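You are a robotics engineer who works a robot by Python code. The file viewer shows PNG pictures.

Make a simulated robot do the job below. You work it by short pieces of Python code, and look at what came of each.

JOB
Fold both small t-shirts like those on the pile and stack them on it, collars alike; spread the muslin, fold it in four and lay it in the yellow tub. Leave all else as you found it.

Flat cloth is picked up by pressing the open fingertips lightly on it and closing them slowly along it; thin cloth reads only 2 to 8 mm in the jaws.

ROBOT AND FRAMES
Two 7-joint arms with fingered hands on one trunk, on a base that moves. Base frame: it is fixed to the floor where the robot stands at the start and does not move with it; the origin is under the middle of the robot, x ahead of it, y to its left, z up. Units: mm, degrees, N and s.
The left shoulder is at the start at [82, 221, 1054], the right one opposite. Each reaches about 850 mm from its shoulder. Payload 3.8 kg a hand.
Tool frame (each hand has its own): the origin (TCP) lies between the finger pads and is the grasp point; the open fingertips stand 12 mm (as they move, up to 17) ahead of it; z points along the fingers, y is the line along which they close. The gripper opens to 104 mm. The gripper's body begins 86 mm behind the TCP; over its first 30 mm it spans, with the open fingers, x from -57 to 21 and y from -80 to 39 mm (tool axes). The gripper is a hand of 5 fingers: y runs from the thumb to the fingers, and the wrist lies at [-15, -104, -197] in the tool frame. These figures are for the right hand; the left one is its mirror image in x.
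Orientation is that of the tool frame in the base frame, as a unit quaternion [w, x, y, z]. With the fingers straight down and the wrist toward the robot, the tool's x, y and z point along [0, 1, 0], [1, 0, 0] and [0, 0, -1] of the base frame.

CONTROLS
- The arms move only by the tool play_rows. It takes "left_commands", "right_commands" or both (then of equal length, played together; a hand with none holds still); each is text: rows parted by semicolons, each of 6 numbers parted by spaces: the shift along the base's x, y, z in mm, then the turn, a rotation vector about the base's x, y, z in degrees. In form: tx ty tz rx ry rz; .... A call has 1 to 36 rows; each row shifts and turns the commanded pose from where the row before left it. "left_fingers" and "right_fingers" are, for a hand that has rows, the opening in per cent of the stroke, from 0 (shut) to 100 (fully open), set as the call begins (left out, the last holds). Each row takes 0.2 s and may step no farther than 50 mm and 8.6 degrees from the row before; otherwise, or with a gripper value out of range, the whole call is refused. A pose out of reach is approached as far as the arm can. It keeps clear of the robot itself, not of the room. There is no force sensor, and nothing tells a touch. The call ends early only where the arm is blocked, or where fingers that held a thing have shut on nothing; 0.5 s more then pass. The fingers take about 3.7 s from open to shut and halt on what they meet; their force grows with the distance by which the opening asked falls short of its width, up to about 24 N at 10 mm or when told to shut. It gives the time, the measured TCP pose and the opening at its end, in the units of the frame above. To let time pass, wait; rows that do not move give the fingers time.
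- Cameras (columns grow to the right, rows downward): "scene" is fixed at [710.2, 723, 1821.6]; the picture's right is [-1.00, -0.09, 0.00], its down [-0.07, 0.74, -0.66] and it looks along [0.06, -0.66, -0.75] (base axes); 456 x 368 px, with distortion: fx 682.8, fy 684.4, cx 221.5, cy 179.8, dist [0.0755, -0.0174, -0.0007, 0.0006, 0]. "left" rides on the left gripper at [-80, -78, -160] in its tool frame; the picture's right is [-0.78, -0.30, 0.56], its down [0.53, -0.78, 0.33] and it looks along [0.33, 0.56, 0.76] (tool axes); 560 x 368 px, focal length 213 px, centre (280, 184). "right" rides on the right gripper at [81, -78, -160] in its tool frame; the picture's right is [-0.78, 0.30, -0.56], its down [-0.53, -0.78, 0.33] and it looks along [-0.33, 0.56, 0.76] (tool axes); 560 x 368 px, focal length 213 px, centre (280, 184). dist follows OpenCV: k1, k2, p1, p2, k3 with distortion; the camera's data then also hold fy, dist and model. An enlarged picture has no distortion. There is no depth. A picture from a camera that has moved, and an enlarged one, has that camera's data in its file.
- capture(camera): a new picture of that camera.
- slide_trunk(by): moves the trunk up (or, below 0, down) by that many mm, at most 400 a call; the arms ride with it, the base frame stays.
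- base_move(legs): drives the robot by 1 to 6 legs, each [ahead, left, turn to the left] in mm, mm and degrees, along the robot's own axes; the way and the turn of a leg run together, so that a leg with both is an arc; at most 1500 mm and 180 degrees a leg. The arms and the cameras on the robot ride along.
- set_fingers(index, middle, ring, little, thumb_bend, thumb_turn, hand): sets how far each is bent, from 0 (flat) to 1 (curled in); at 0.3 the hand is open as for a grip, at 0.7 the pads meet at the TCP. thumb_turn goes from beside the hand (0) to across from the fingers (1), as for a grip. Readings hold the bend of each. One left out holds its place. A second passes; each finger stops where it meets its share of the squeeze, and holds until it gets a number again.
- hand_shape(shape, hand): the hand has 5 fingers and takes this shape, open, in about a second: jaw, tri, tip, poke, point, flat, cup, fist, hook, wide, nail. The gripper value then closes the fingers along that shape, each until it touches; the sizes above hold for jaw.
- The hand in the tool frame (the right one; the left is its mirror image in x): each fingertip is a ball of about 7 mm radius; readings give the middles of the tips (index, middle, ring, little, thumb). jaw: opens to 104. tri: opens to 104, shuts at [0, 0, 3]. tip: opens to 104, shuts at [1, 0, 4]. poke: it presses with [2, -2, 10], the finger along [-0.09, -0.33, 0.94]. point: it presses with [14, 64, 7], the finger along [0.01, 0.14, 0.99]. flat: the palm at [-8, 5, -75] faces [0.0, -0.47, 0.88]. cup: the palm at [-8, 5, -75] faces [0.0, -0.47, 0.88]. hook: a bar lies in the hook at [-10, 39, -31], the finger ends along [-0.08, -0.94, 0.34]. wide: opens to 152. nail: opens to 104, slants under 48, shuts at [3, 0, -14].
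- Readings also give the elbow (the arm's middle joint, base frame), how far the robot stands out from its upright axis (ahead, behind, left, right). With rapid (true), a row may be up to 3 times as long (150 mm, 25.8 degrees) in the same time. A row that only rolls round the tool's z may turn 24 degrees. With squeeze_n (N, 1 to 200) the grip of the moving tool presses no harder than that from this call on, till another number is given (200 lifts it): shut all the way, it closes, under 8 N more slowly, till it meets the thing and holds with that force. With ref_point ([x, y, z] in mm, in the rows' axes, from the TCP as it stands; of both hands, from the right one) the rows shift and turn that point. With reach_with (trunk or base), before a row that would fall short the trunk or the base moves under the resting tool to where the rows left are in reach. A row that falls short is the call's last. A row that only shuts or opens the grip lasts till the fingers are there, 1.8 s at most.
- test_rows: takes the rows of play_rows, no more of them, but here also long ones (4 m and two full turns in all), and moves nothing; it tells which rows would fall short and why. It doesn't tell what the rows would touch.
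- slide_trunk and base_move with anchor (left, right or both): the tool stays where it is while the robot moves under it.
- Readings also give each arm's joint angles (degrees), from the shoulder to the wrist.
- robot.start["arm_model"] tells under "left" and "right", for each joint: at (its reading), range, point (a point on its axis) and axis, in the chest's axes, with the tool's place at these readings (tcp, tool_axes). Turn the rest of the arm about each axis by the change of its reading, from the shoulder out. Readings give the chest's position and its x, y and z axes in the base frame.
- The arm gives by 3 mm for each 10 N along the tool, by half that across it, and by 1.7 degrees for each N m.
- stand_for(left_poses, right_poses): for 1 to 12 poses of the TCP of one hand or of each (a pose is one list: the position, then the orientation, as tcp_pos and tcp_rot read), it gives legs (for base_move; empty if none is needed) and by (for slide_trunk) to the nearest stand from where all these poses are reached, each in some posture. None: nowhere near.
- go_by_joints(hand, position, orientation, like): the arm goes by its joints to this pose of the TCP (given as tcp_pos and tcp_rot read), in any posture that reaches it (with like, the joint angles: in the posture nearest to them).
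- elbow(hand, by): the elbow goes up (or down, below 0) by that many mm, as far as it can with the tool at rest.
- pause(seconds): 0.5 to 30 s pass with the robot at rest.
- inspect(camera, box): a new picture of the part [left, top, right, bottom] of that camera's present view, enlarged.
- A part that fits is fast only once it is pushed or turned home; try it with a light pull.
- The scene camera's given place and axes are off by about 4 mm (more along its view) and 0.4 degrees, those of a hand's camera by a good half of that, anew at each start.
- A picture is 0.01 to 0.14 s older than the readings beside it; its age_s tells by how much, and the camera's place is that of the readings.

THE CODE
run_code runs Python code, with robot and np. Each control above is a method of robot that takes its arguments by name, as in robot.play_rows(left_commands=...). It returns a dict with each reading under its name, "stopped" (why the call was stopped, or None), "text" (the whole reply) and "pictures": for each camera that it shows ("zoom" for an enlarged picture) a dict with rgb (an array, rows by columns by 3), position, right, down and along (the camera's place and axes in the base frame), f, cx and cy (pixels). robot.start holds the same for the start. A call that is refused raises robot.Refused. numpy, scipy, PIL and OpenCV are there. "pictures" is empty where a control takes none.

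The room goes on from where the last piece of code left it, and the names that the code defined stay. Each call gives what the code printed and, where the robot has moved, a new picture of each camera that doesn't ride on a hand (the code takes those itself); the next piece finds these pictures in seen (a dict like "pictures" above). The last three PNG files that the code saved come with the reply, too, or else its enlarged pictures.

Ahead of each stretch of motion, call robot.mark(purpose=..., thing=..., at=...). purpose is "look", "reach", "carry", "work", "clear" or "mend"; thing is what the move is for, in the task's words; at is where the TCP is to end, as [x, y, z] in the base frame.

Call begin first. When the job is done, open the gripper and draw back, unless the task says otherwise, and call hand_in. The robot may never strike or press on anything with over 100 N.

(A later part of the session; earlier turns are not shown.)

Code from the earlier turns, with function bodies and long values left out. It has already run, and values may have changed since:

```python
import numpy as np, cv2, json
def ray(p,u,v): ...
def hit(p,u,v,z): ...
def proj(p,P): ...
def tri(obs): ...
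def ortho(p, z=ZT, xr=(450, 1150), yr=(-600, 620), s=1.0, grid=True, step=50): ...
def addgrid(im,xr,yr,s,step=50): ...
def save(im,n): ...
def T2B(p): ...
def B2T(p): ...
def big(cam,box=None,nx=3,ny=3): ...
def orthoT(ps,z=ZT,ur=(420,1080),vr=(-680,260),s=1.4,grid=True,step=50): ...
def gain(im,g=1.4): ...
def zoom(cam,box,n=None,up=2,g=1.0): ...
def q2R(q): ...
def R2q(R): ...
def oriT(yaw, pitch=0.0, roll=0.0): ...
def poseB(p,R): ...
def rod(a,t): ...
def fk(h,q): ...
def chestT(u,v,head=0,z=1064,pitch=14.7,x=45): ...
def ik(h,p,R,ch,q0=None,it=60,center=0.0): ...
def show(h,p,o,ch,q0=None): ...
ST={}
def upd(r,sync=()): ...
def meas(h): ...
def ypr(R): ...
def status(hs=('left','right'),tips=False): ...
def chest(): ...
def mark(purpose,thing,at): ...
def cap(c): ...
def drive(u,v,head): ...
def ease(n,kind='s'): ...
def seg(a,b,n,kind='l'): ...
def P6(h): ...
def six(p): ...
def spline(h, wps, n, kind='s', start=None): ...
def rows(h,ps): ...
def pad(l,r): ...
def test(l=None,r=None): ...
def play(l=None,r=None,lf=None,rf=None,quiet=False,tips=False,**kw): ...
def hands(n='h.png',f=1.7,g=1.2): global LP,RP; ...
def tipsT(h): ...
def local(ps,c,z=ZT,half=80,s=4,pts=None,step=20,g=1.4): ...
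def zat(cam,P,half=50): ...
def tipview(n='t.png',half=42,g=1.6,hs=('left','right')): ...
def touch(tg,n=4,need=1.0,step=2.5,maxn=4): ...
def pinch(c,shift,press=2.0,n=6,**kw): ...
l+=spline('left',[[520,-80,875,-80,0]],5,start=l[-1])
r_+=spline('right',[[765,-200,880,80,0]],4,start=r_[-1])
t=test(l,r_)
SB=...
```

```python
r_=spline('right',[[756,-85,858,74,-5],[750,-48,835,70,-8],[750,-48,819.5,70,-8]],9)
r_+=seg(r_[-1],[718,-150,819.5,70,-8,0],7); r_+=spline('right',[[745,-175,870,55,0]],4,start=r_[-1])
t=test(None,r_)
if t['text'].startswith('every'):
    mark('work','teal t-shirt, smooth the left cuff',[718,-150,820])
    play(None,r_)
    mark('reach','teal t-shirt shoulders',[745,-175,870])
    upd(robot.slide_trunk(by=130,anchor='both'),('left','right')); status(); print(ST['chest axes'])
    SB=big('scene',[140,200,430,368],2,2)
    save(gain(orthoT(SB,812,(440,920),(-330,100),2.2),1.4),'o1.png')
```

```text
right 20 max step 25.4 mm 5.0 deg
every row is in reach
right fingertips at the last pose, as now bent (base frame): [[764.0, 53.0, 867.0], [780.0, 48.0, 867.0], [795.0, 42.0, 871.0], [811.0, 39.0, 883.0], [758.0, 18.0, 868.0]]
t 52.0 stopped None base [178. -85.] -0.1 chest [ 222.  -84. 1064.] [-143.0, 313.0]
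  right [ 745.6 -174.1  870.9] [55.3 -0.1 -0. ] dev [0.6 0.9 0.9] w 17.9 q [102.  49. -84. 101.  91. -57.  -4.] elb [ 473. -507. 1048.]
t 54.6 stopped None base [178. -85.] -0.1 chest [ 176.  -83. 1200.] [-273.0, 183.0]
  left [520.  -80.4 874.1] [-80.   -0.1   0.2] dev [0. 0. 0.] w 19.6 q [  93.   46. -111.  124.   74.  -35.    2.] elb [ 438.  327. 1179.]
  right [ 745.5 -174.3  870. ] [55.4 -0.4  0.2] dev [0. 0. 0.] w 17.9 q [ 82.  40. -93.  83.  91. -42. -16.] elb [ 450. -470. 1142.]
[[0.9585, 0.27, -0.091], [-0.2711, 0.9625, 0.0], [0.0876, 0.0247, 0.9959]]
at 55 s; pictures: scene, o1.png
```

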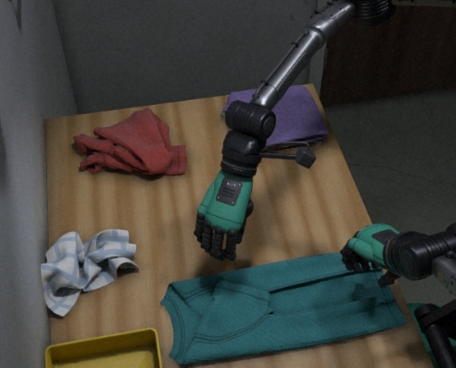

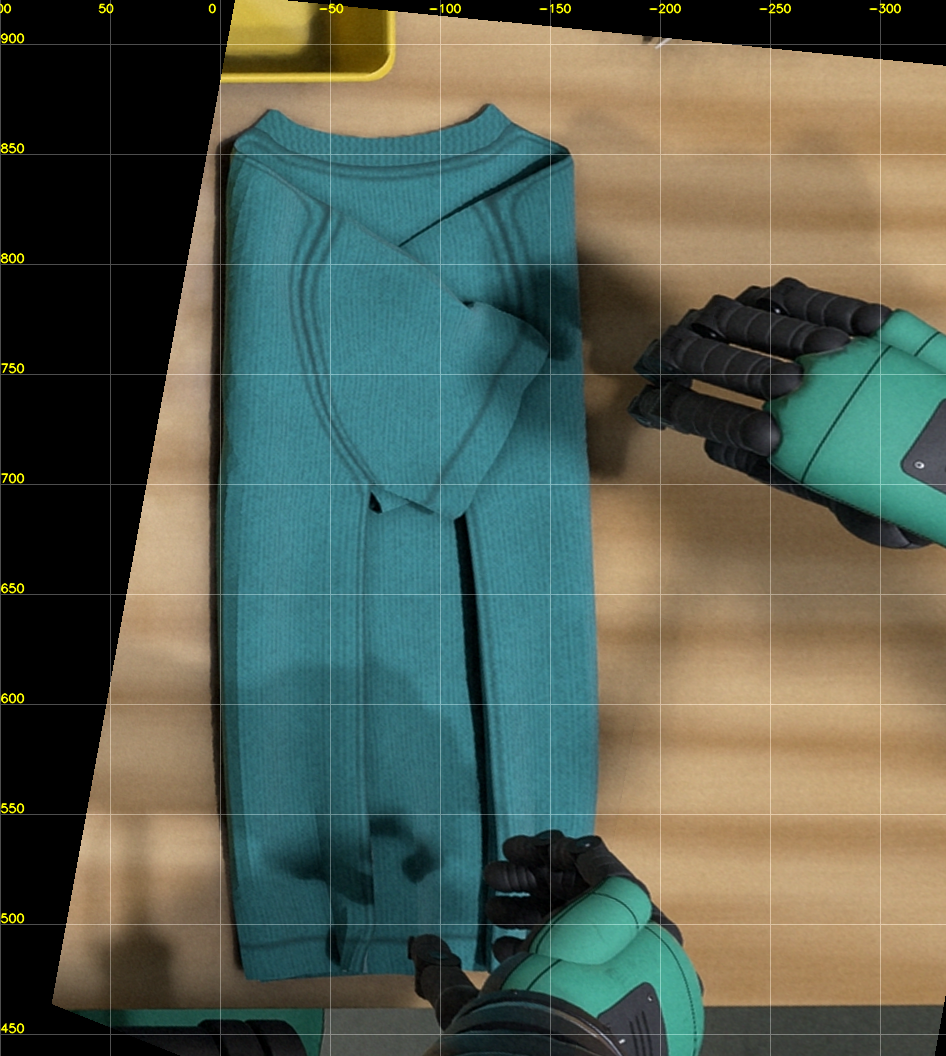

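```python
l=spline('left',[[660,-30,890,-55,0],[790,-26,870,-37,0],[812,-26,845,-35,0.5]],14)
r_=spline('right',[[765,-175,880,45,0],[800,-152,868,37,0],[812,-146,838,35,0.5]],14)
lf_=l+spline('left',[[814,-26,818,-35]],2,start=l[-1])+spline('left',[[770,-22,885,-35,4],[672,-22,930,-35,10],[585,-22,890,-35,16],[552,-22,835,-35,18]],14,start=[803,-20,818,-35])+[six([480,-22,828,-35,-6])]
rf_=r_+spline('right',[[814,-146,810,35]],2,start=r_[-1])+spline('right',[[770,-150,877,35,4],[672,-150,922,35,10],[585,-150,882,35,16],[552,-150,827,35,18]],14,start=[803,-152,810,35])+[six([480,-150,820,35,-6])]
t=test(lf_,rf_)
```

```text
left 31 max step 72.3 mm 24.0 deg
right 31 max step 72.3 mm 24.0 deg
every row is in reach
left fingertips at the last pose, as now bent (base frame): [[482.0, 98.0, 824.0], [487.0, 114.0, 824.0], [493.0, 130.0, 828.0], [501.0, 142.0, 839.0], [451.0, 115.0, 828.0]]
right fingertips at the last pose, as now bent (base frame): [[508.0, 3.0, 815.0], [521.0, -8.0, 815.0], [534.0, -18.0, 819.0], [548.0, -25.0, 831.0], [491.0, -27.0, 820.0]]
at 55 s; pictures: scene
```

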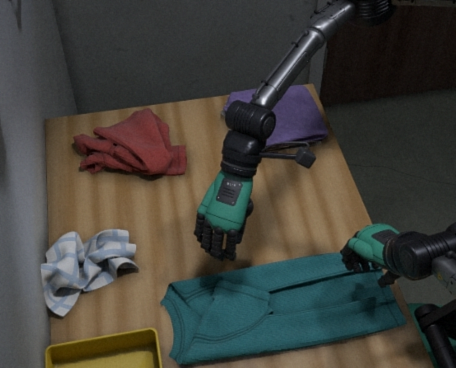

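```python
mark('reach','teal t-shirt shoulders',[813,-26,818])
play(l,r_,lf=33,rf=33,tips=True); hands()
a=zat('left',[815,-30,810],70); b=zat('right',[815,-146,803],70)
save(np.hstack([local([LP,a],(820,-40),810,pts=tipsT('left')[[0,1,2,4]]),local([RP,b],(820,-135),803,pts=tipsT('right')[[0,1,2,4]])]),'o1.png')
z=zoom('scene',[120,270,240,368],'z1.png',g=1.5)
```

```text
t 58.6 stopped None base [178. -85.] -0.1 chest [ 175.  -84. 1202.] [-273.0, 183.0]
  left [812.5 -26.3 846.3] [-35.1   0.6   0. ] dev [ 0.5 -0.3  1.3] w 34.2 q [  87.   25. -104.   67.   81.  -34.   13.] elb [ 487.  237. 1151.]
    tips [[-5.8, 25.1, 4.2], [11.2, 23.2, 4.1], [28.5, 24.5, -0.3], [42.1, 26.9, -11.1], [-0.4, -24.9, 2.1]] [0.57, 0.57, 0.57, 0.57, 0.57, 1.0]
  right [ 811.6 -145.3  839.6] [34.9  0.8  0.1] dev [-0.4  0.7  1.6] w 32.5 q [ 80.  26. -95.  67.  75. -37.  12.] elb [ 479. -409. 1128.]
    tips [[6.0, 23.5, 4.8], [-10.9, 25.2, 4.0], [-27.6, 25.0, 0.3], [-43.6, 25.7, -12.2], [0.0, -24.8, 2.3]] [0.57, 0.56, 0.57, 0.57, 0.57, 1.0]
at 59 s; pictures: scene, h.png, o1.png, z1.png
```

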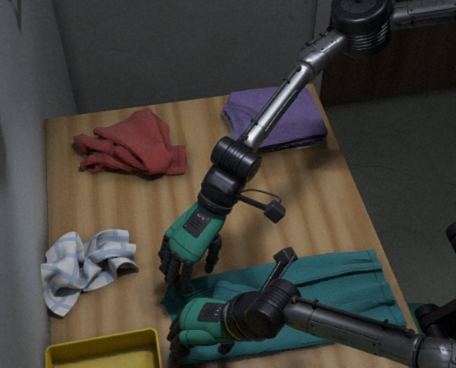

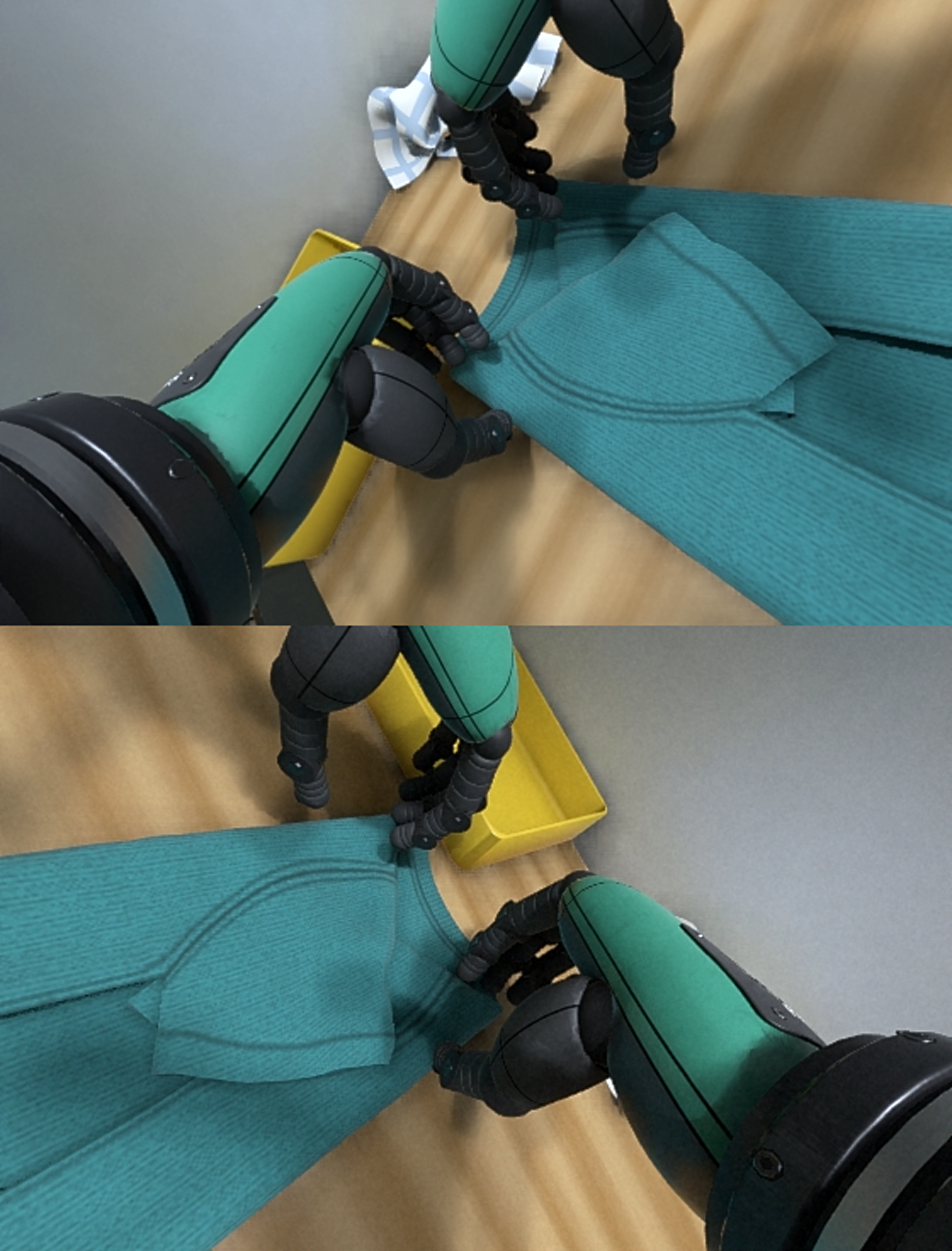

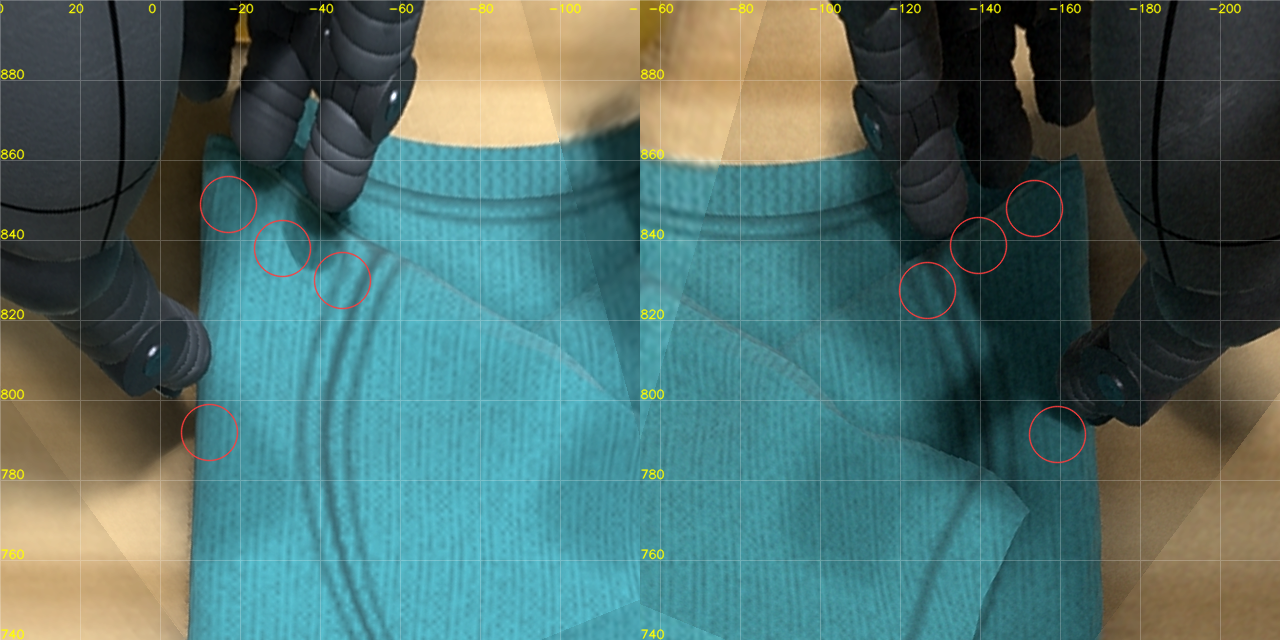

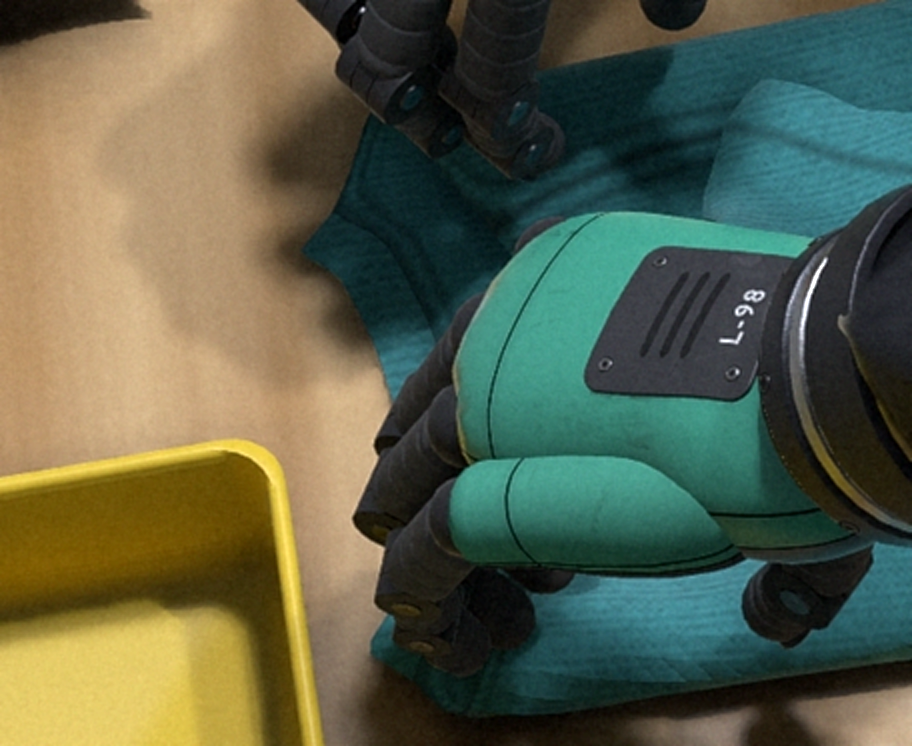

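```python
c=touch(dict(left=[820,-30,818,-35,0.5],right=[820,-146,810.5,35,0.5]))
mark('work','teal t-shirt, fold in half',[552,-22,835])
pinch(c,dict(left=[-11.5,8],right=[-11.5,-8]),press=2.5,squeeze_n=15); tipview(half=50)
```

```text
touch {'left': (np.float64(818.0), np.float64(1.9)), 'right': (np.float64(810.5), np.float64(1.5))} None
t 62.7 stopped None base [178. -85.] -0.1 chest [ 174.  -84. 1202.] [-273.0, 183.0]
  left [809.  -22.2 820.1] [-35.    0.8  -0.1] dev [ 0.5 -0.2  2.7] w 0.0 q [  84.   25. -104.   65.   80.  -31.   13.] elb [ 485.  235. 1137.]
    tips [[-5.6, 4.6, 5.2], [11.2, 4.4, 3.8], [28.0, 0.1, 1.4], [43.5, 1.4, -11.9], [-0.4, -10.0, 3.5]] [0.67, 0.71, 0.72, 0.72, 0.7, 1.0]
  right [ 808.1 -153.6  811.2] [35.   0.9 -0.1] dev [-0.4  0.4  1.7] w 0.0 q [ 79.  26. -97.  65.  75. -34.  11.] elb [ 477. -408. 1118.]
    tips [[4.8, 3.7, 4.6], [-11.8, 6.0, 5.0], [-28.1, -0.3, -0.3], [-41.7, 2.0, -12.5], [0.8, -9.8, 4.6]] [0.69, 0.7, 0.72, 0.72, 0.7, 1.0]
at 63 s; pictures: scene, t.png
```

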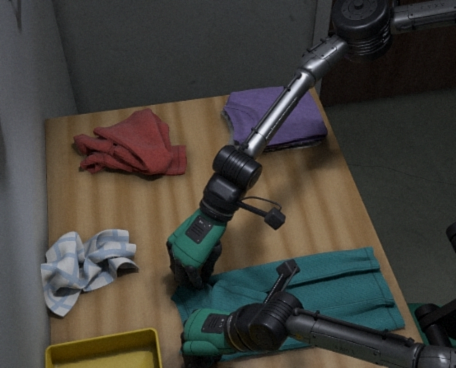

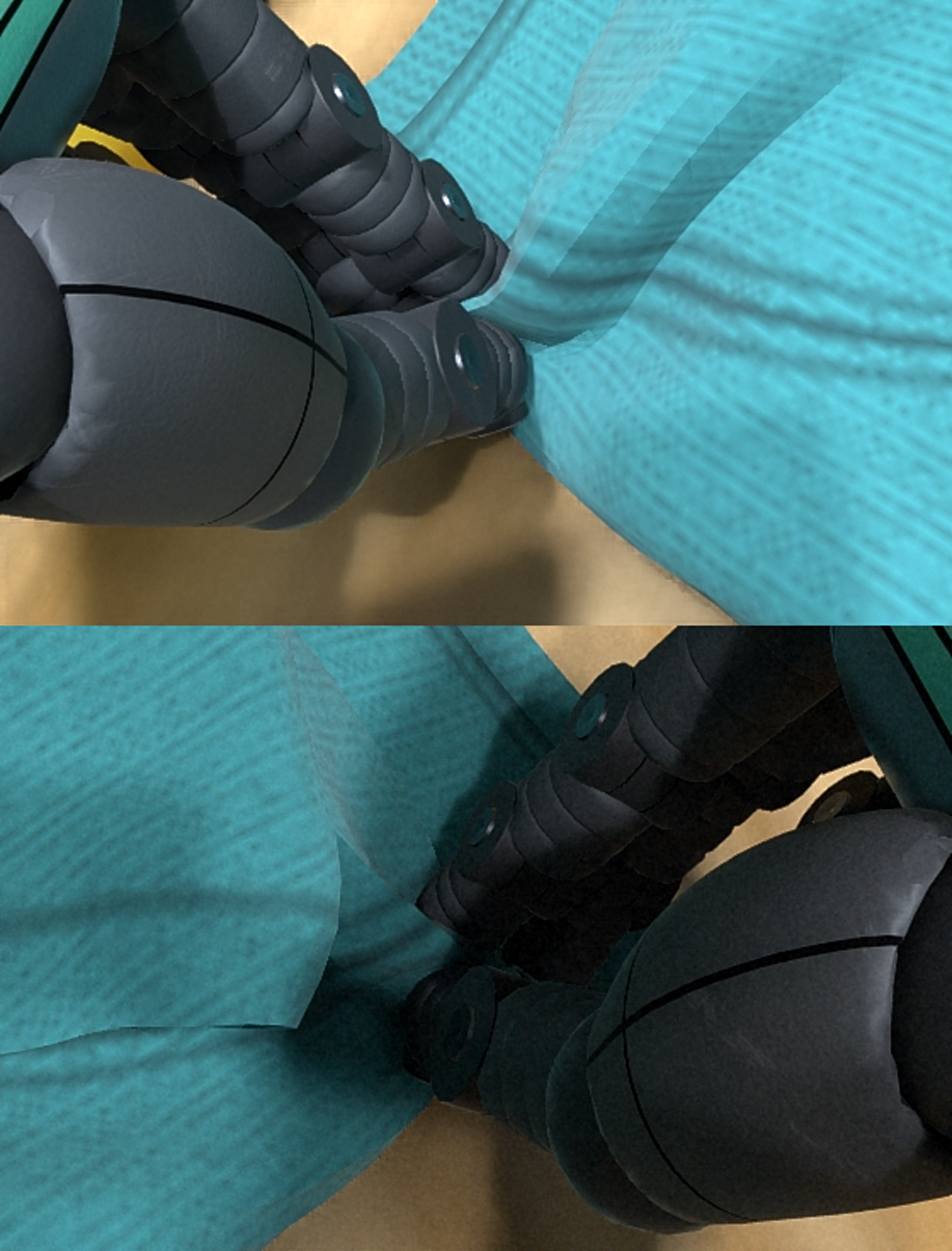

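```python
l=spline('left',[[772,-24,890,-35,4],[672,-24,936,-35,10],[587,-23,897,-35,16],[553,-22,842,-35,18]],16)
r_=spline('right',[[772,-151,882,35,4],[672,-151,928,35,10],[587,-151,889,35,16],[553,-152,834,35,18]],16)
play(l,r_); hands()
SB=big('scene',[140,200,430,368],2,2)
save(gain(orthoT(SB,815,(420,900),(-330,100),2.2),1.4),'o1.png')
```

```text
t 66.6 stopped None base [178. -85.] -0.1 chest [ 175.  -84. 1202.] [-273.0, 183.0]
  left [553.1 -22.4 843.6] [-35.   18.1  -0.3] dev [ 0.1 -0.4  1.6] w 0.0 q [  68.   62. -107.  134.   -6.  -44.   80.] elb [ 357.  381. 1118.]
  right [ 552.6 -152.2  834.9] [34.8 18.4 -0. ] dev [-0.4 -0.2  0.9] w 0.0 q [ 57.  63. -96. 133.  -7. -42.  74.] elb [ 335. -552. 1099.]
at 67 s; pictures: scene, h.png, o1.png
```

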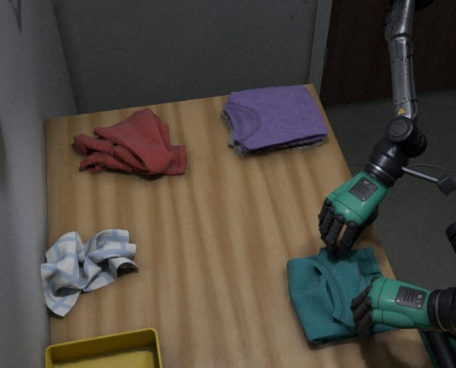

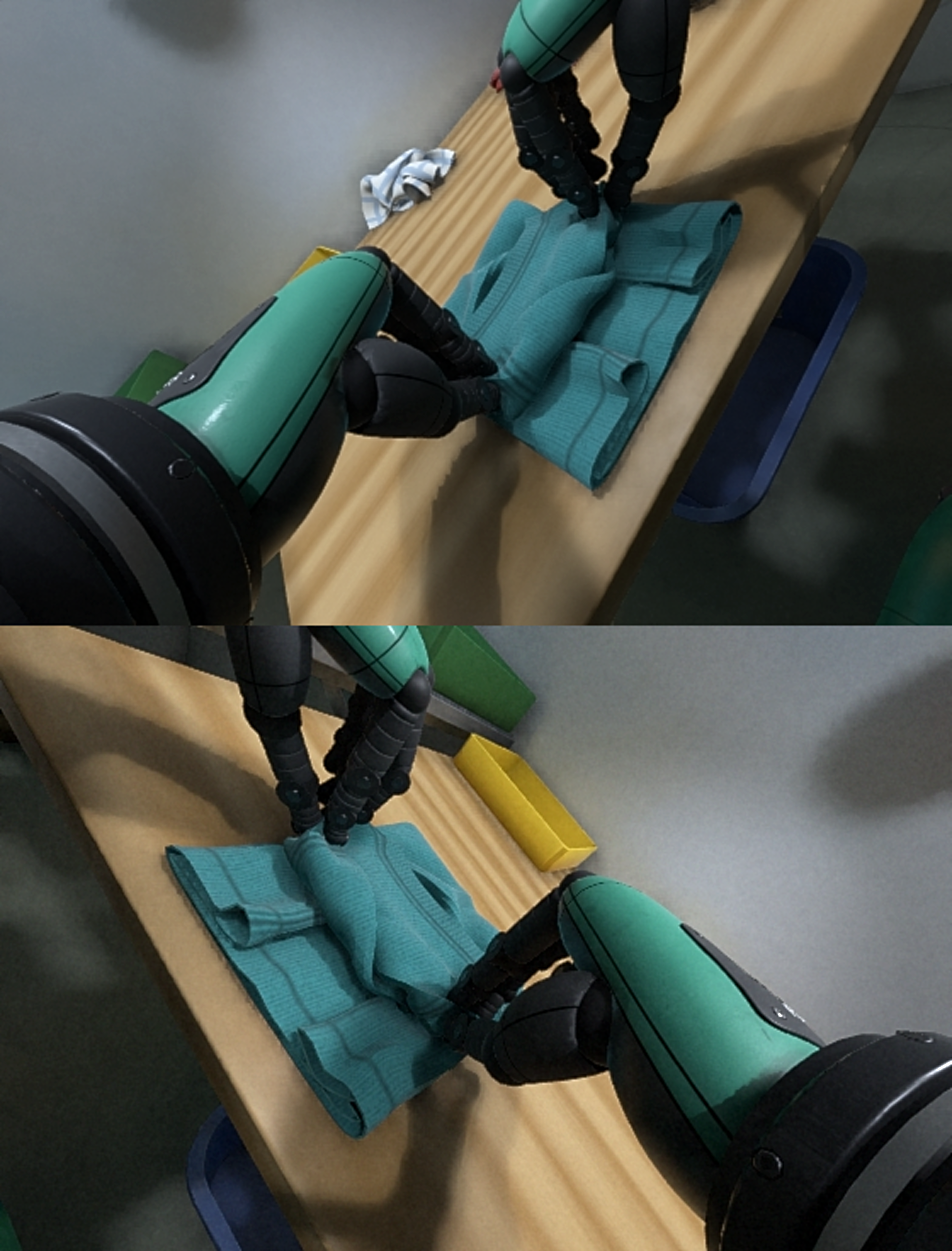

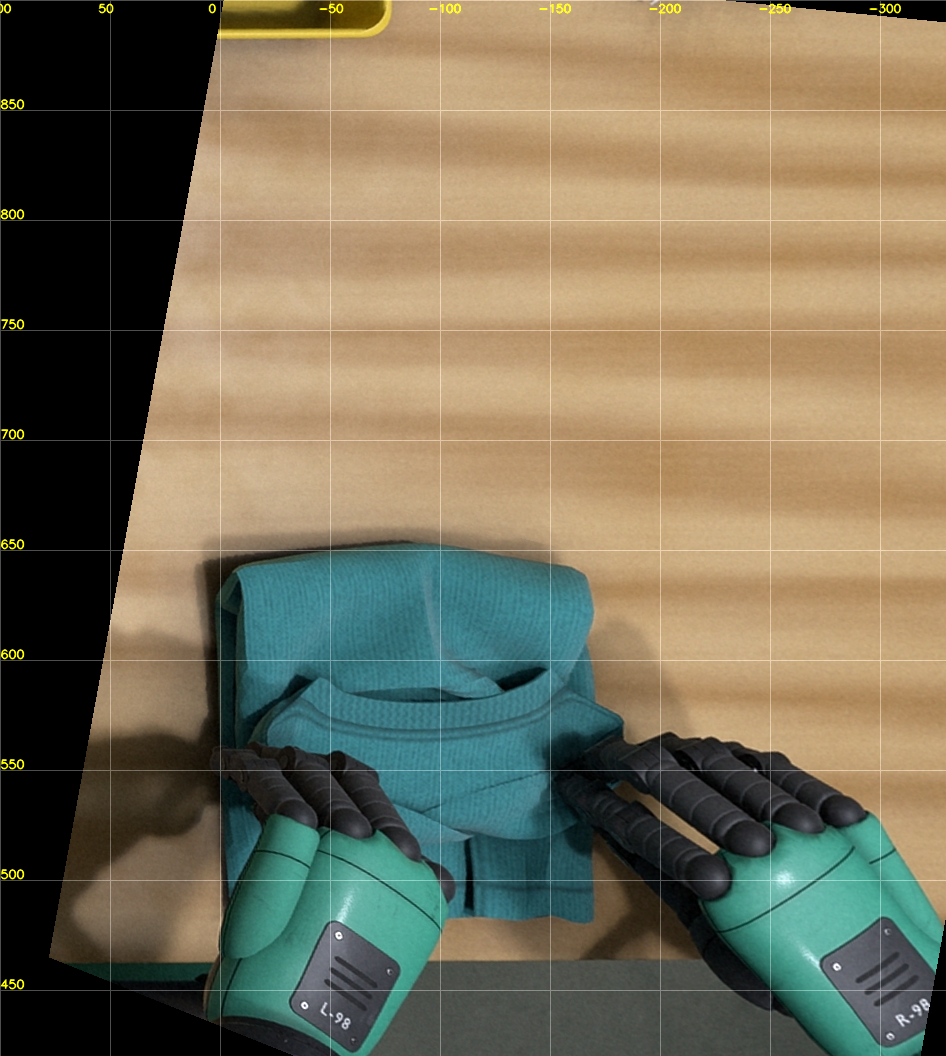

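```python
mark('clear','teal t-shirt, fold in half',[570,-22,880])
l=spline('left',[[553,-22,836,-35,10]],3); l+=[l[-1]]*2+spline('left',[[560,-24,860,-35,2],[580,-28,880,-35,0]],5,start=l[-1])
r_=spline('right',[[553,-152,828,35,10]],3); r_+=[r_[-1]]*2+spline('right',[[560,-151,852,35,2],[580,-148,872,35,0]],5,start=r_[-1])
play(l[:3],r_[:3],quiet=True); play(l[3:],r_[3:],lf=20,rf=20); hands()
SB=big('scene',[260,220,430,368],2,2)
save(gain(orthoT(SB,820,(420,700),(-230,60),3.5),1.4),'o1.png')
```

```text
t 70.6 stopped None base [178. -85.] -0.1 chest [ 174.  -84. 1203.] [-273.0, 183.0]
  left [581.1 -27.9 880.7] [-34.9   0.1   0.1] dev [1.1 0.1 0.7] w 22.7 q [  87.   52. -105.  128.   41.  -52.   58.] elb [ 415.  349. 1164.]
  right [ 579.9 -148.1  873.1] [34.9  0.3 -0. ] dev [-0.1 -0.1  1.1] w 19.9 q [ 77.  54. -96. 128.  39. -54.  53.] elb [ 397. -526. 1137.]
at 71 s; pictures: scene, h.png, o1.png
```

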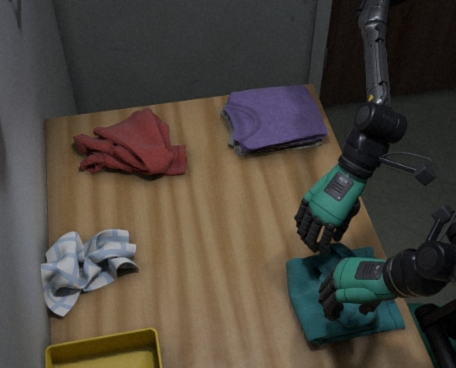

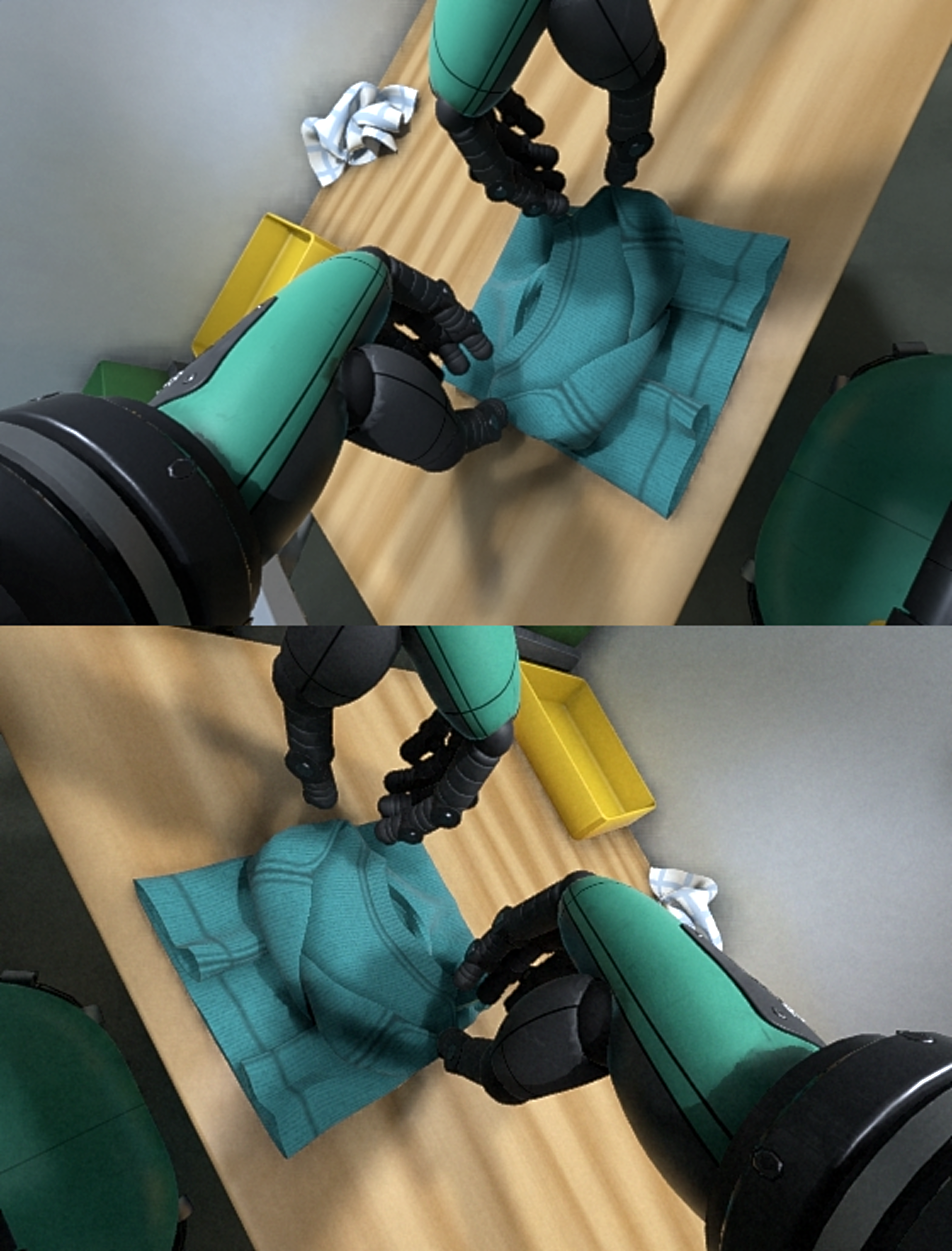

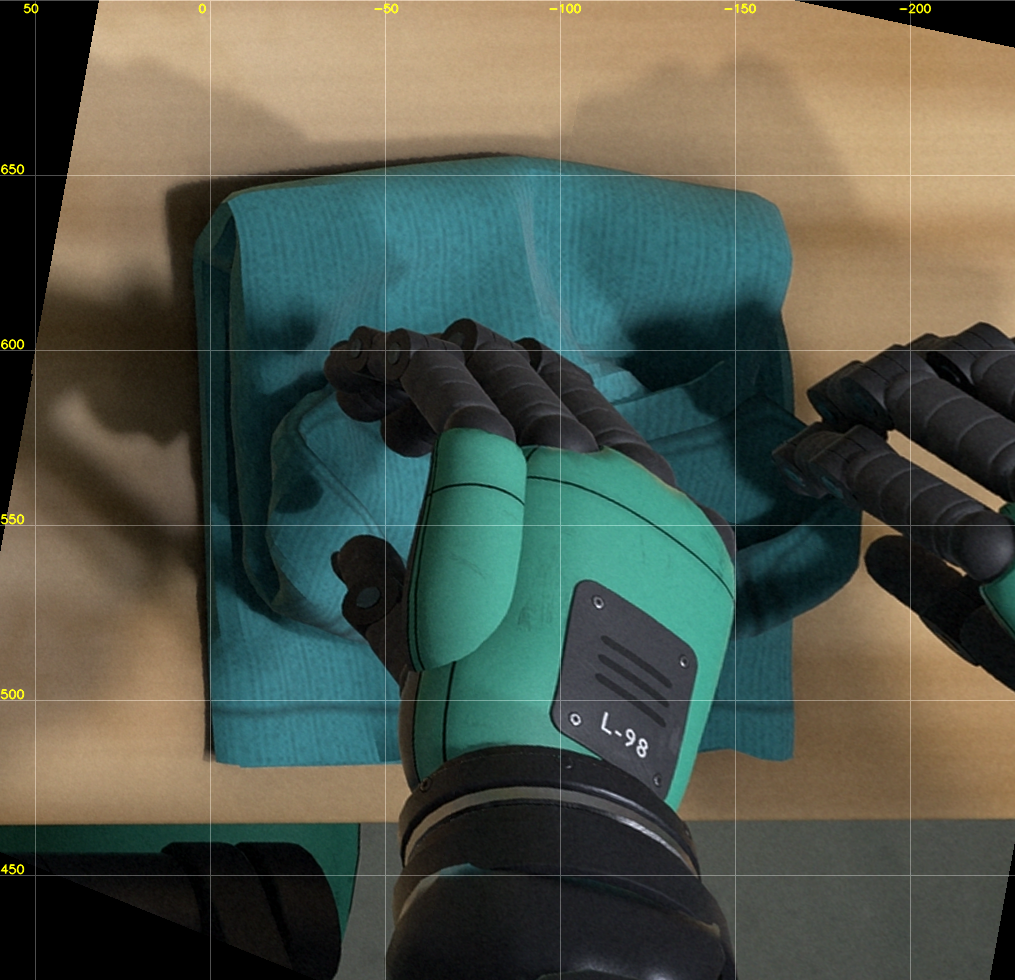

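```python
OFF={'left':np.array([-4.,5.,-2.]),'right':np.array([-2.,5.,7.])}   # told -> scene frame, table at 805
def cor(p,h):
    q=dict(p); q['position']=np.array(p['position'])+T2B(OFF[h]); return q
def sweep(groups,ur,vr,zs,s=2.0,win=15,pairs=None):
    costs=[]; 
    for z in zs:
        ims=[]
        for g in groups:
            im=cv2.cvtColor(orthoT(g,z,ur,vr,s,False),cv2.COLOR_RGB2GRAY).astype(np.float32)
            m=im>0; im=np.log(im+8); im=cv2.GaussianBlur(im,(0,0),0.8); im=im-cv2.GaussianBlur(im,(0,0),5)
            ims.append(im*m)
        c=0
        for i,j in (pairs or [(i,j) for i in range(len(ims)) for j in range(i)]):
            f=lambda x:cv2.GaussianBlur(x,(0,0),win/2.5)
            c=c+f(ims[i]*ims[j])/np.sqrt((f(ims[i]**2)+2e-5)*(f(ims[j]**2)+2e-5))
        costs.append(c)
    C=np.array(costs); return np.array(zs)[C.argmax(0)],C.max(0)
a=cor(zat('left',[555,-85,825],95),'left'); b=cor(zat('right',[555,-85,820],95),'right')
save(gain(cv2.resize(np.vstack([a['rgb'],b['rgb'][:,:a['rgb'].shape[1]]]),None,fx=1.8,fy=1.8,interpolation=cv2.INTER_CUBIC),1.5),'z1.png')
ur=(460,680); vr=(-200,30)
H,C=sweep([a,b],ur,vr,np.arange(800,866,2.),2.0,17)
hm=cv2.applyColorMap(np.clip((H-800)*4,0,255).astype(np.uint8),cv2.COLORMAP_TURBO)[...,::-1].copy(); hm[C<0.3]=0
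save(np.hstack([addgrid(hm,ur,vr,2.0,20),gain(orthoT(a,830,ur,vr,2.0,True,20),1.5),gain(orthoT(b,830,ur,vr,2.0,True,20),1.5)]),'o1.png')
for v in (-30,-55,-80,-110,-140): print(v,[int(H[int((ur[1]-u)*2),int((vr[1]-v)*2)]-805) for u in range(480,670,10)])
```

```text
-30 [59, 9, 9, 41, 35, 49, 33, 15, 53, 55, 51, 33, 49, 45, 53, 27, 47, 59, 25]
-55 [7, -1, 11, 3, 59, 59, 59, 53, 29, 45, 41, -5, 43, 31, 3, -5, -5, 55, 45]
-80 [59, 57, 39, -5, 55, 53, 55, 33, 31, 9, 25, 7, 53, 45, 41, 11, -1, 3, -3]
-110 [33, 1, -1, 1, 43, 31, 25, 27, 29, 9, 37, 35, 59, 7, 35, 33, 21, 15, 5]
-140 [3, 59, 3, 55, 7, 35, 37, 23, 23, 31, 37, 47, 43, 17, 31, 31, 29, 5, 49]
at 71 s; pictures: z1.png, o1.png
```

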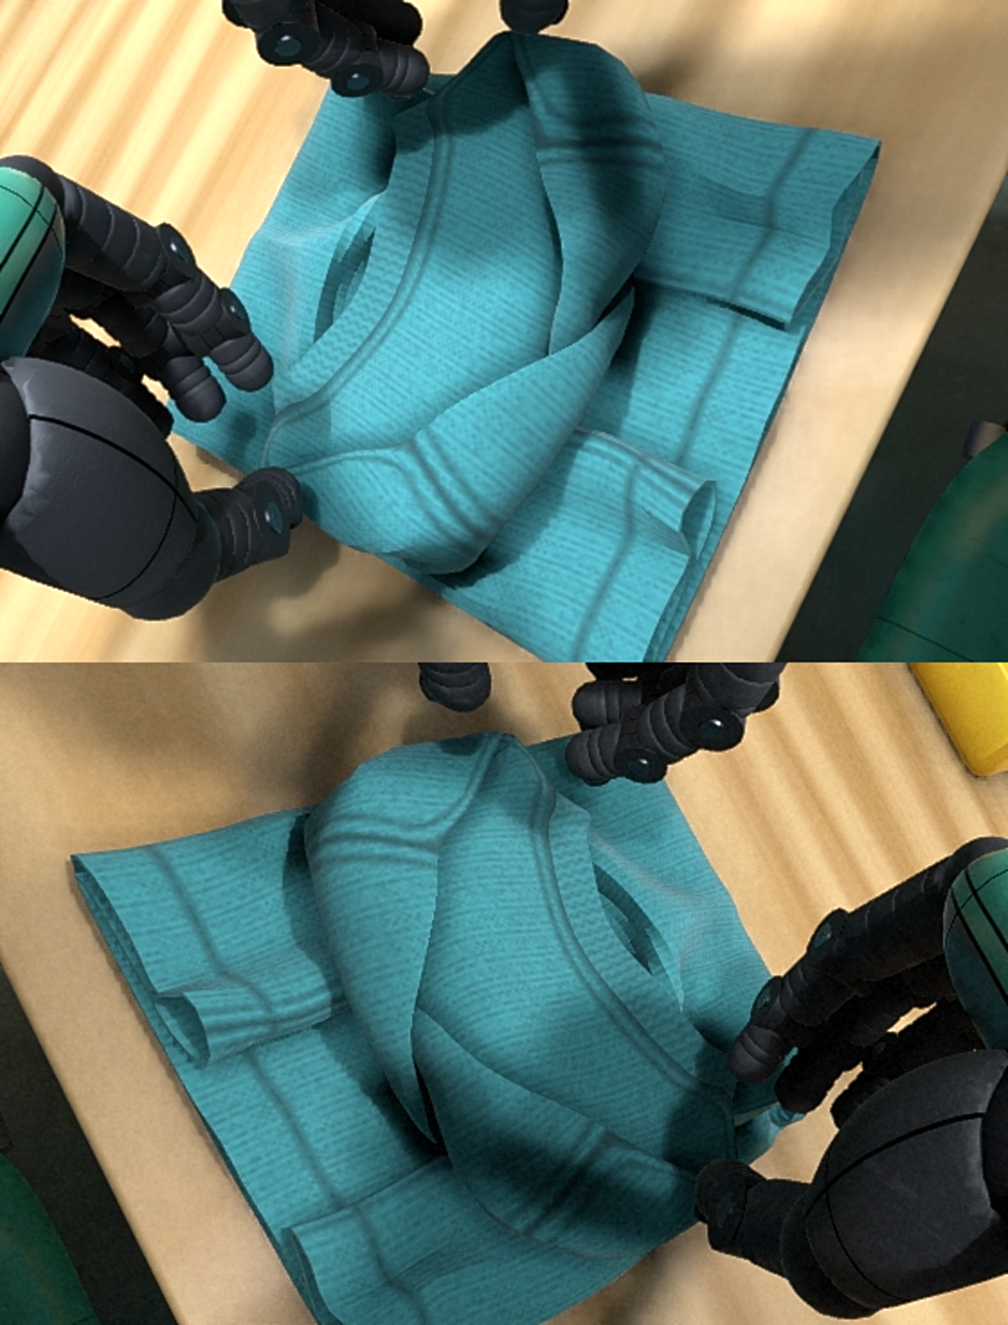

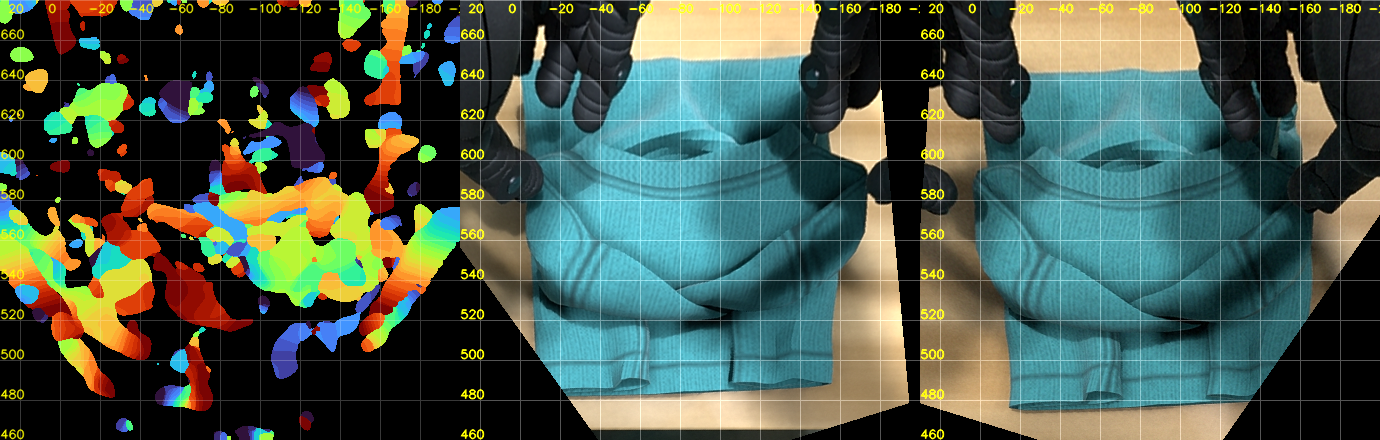

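```python
zl,zr=805.5+11.5,798.5+11.5
l=spline('left',[[600,-30,zl+35,-35,-10],[603,-30,zl+16,-35,-10]],5); l+=spline('left',[[540,-30,zl+18,-35,-10],[445,-30,zl+19,-35,-6]],11,'l',start=l[-1]); l+=spline('left',[[450,-10,zl+70,-40,0]],4,start=l[-1])
r_=spline('right',[[600,-145,zr+35,35,-10],[603,-145,zr+16,35,-10]],5); r_+=spline('right',[[540,-145,zr+18,35,-10],[445,-145,zr+19,35,-6]],11,'l',start=r_[-1]); r_+=spline('right',[[450,-160,zr+70,40,0]],4,start=r_[-1])
t=test(l,r_)
if t['text'].startswith('every'):
    mark('work','teal t-shirt, turn the collar out flat',[445,-30,836])
    play(l,r_); hands()
    SB=big('scene',[260,220,456,368],2,2)
    save(gain(orthoT(SB,820,(420,700),(-230,60),3.5),1.4),'o1.png')
```

```text
left 20 max step 16.3 mm 4.0 deg
right 20 max step 15.9 mm 4.0 deg
left hand would fall short: row 17, 18, 19, 20 (row 17: joint 4 at its end (1 is at the shoulder); short by 7.0 mm and 1.0 degrees; the last pose is in reach with the trunk moved by 50.0 mm; with reach_with the robot looks for a place from which the rows are in reach)
right hand would fall short: row 17, 18, 19, 20 (row 17: joint 4 at its end (1 is at the shoulder); short by 6.0 mm and 1.0 degrees; the last pose is in reach with the trunk moved by 50.0 mm; with reach_with the robot looks for a place from which the rows are in reach)
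left fingertips at the last pose, as now bent (base frame): [[450.0, 100.0, 884.0], [457.0, 116.0, 885.0], [464.0, 131.0, 887.0], [472.0, 144.0, 900.0], [419.0, 121.0, 885.0]]
right fingertips at the last pose, as now bent (base frame): [[481.0, -14.0, 877.0], [495.0, -24.0, 877.0], [510.0, -33.0, 881.0], [522.0, -39.0, 893.0], [466.0, -47.0, 878.0]]
at 71 s; pictures: scene
```

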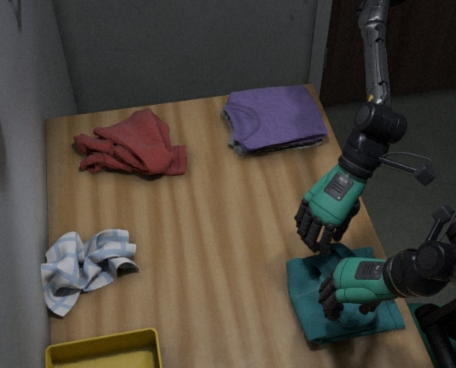

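```python
l=l[:5]; l+=spline('left',[[540,-30,zl+18,-35,-10],[445,-30,zl+19,-35,-12]],11,'l',start=l[-1]); l+=spline('left',[[447,-28,zl+45,-37,-20],[490,-20,zl+75,-40,-15]],6,start=l[-1])
r_=r_[:5]; r_+=spline('right',[[540,-145,zr+18,35,-10],[445,-145,zr+19,35,-12]],11,'l',start=r_[-1]); r_+=spline('right',[[447,-147,zr+45,37,-20],[490,-155,zr+75,40,-15]],6,start=r_[-1])
t=test(l,r_)
if t['text'].startswith('every'):
    mark('work','teal t-shirt, turn the collar out flat',[445,-30,836])
    play(l,r_); hands()
    SB=big('scene',[260,220,456,368],2,2)
    save(gain(orthoT(SB,820,(420,700),(-230,60),3.5),1.4),'o1.png')
```

```text
left 22 max step 19.4 mm 4.0 deg
right 22 max step 19.4 mm 4.0 deg
every row is in reach
left fingertips at the last pose, as now bent (base frame): [[489.0, 102.0, 885.0], [497.0, 118.0, 886.0], [505.0, 133.0, 888.0], [516.0, 144.0, 900.0], [460.0, 122.0, 895.0]]
right fingertips at the last pose, as now bent (base frame): [[517.0, 0.0, 878.0], [531.0, -10.0, 878.0], [546.0, -18.0, 881.0], [561.0, -21.0, 892.0], [503.0, -31.0, 888.0]]
t 75.5 stopped None base [178. -85.] -0.1 chest [ 175.  -84. 1202.] [-273.0, 183.0]
  left [490.9 -19.3 893.3] [-39.8 -15.   -0.1] dev [0.9 0.7 1.3] w 21.3 q [  92.   50. -105.  137.   58.  -65.   54.] elb [ 422.  344. 1179.]
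  right [ 490.7 -155.5  886. ] [ 39.7 -14.9  -0.1] dev [ 0.7 -0.5  1. ] w 19.9 q [ 80.  53. -96. 137.  54. -69.  49.] elb [ 406. -521. 1145.]
at 76 s; pictures: scene, h.png, o1.png
```

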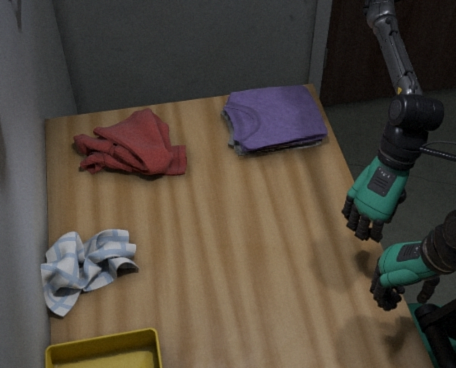

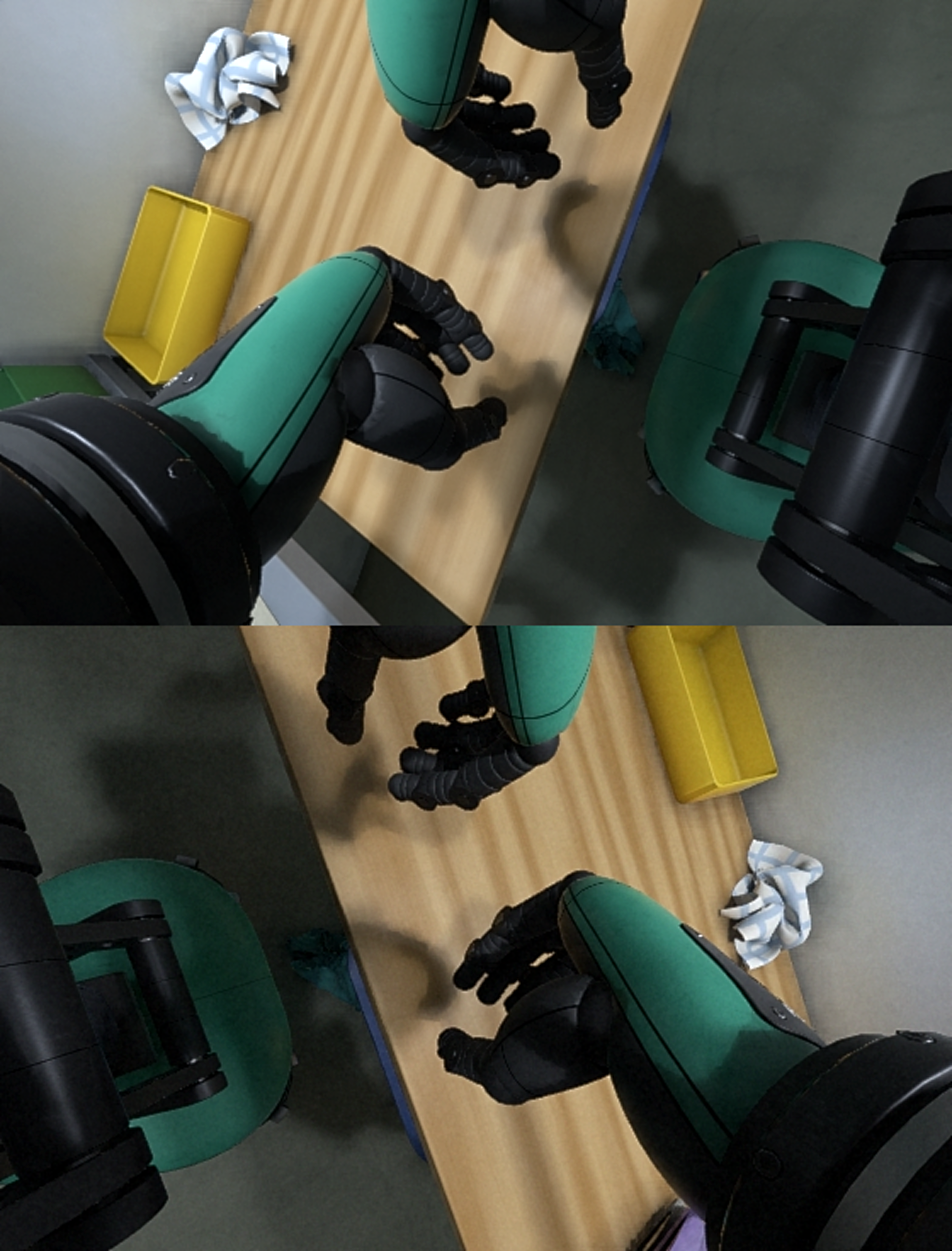

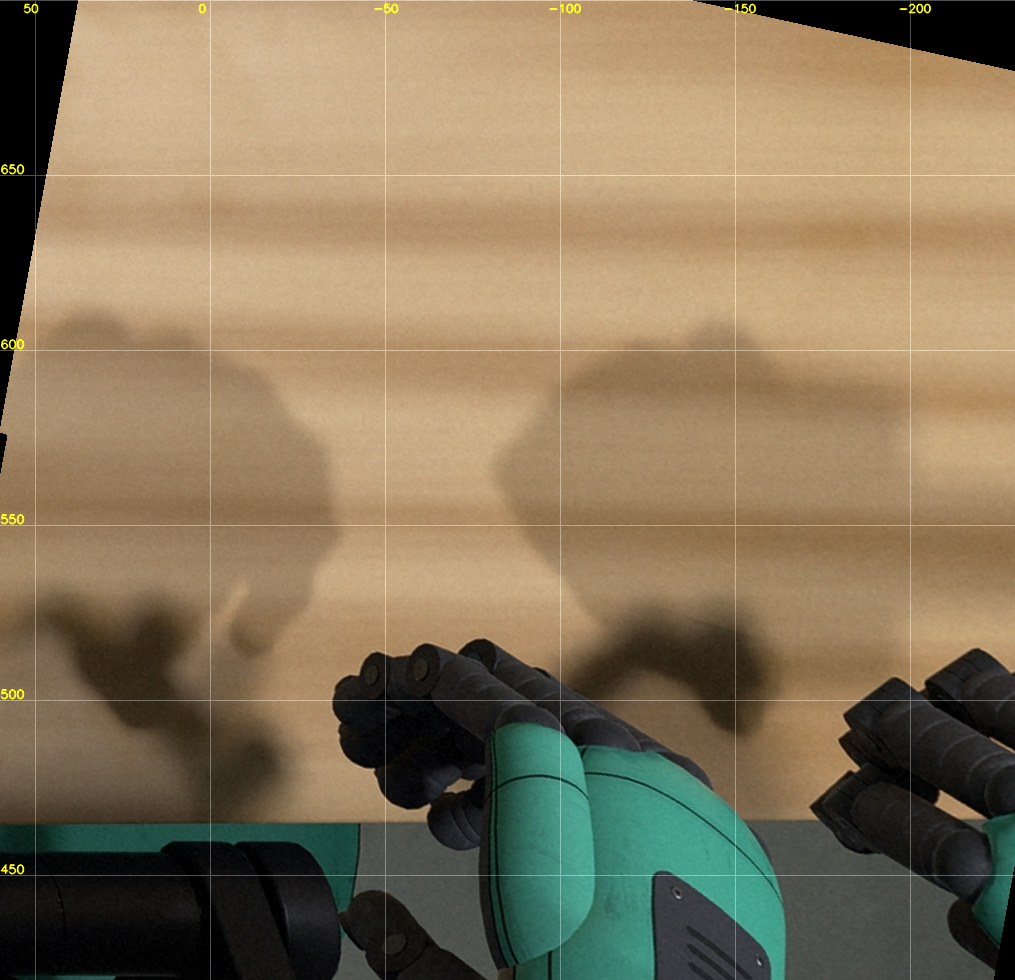

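```python
Fa=zoom('left',[320,140,420,240],None); Fb=zoom('right',[150,160,250,260],None)
save(np.vstack([gain(cv2.resize(p['rgb'],None,fx=1.8,fy=1.8,interpolation=cv2.INTER_CUBIC),3.5)[:, :660] for p in (Fa,Fb)]),'z1.png')
print(Fa['rgb'].shape,Fb['rgb'].shape)
ims=[]
for z in (0,60,120):
    ims.append(np.hstack([gain(orthoT(p,z,(380,620),(-260,40),1.7,False),3.5) for p in (Fa,Fb)]))
    ims[-1]=np.hstack([addgrid(x,(380,620),(-260,40),1.7) for x in np.hsplit(ims[-1],2)])
save(np.vstack(ims),'o1.png')
for z in (20,40,60,80,100,150):
    for pitch in (0,-28):
        r=robot.stand_for(right_poses=[poseB([480,-90,z],oriT(0,pitch))]); print(z,pitch,r['text'].replace('\n',' '))
```

```text
(368, 560, 3) (368, 560, 3)
20 0 legs: None by: None
20 -28 legs: None by: None
40 0 legs: None by: None
40 -28 legs: None by: None
60 0 legs: None by: None
60 -28 legs: None by: None
80 0 legs: None by: None
80 -28 legs: None by: None
100 0 legs: None by: None
100 -28 legs: None by: None
150 0 legs: None by: None
150 -28 legs: None by: None
at 76 s; pictures: scene, z1.png, o1.png
```

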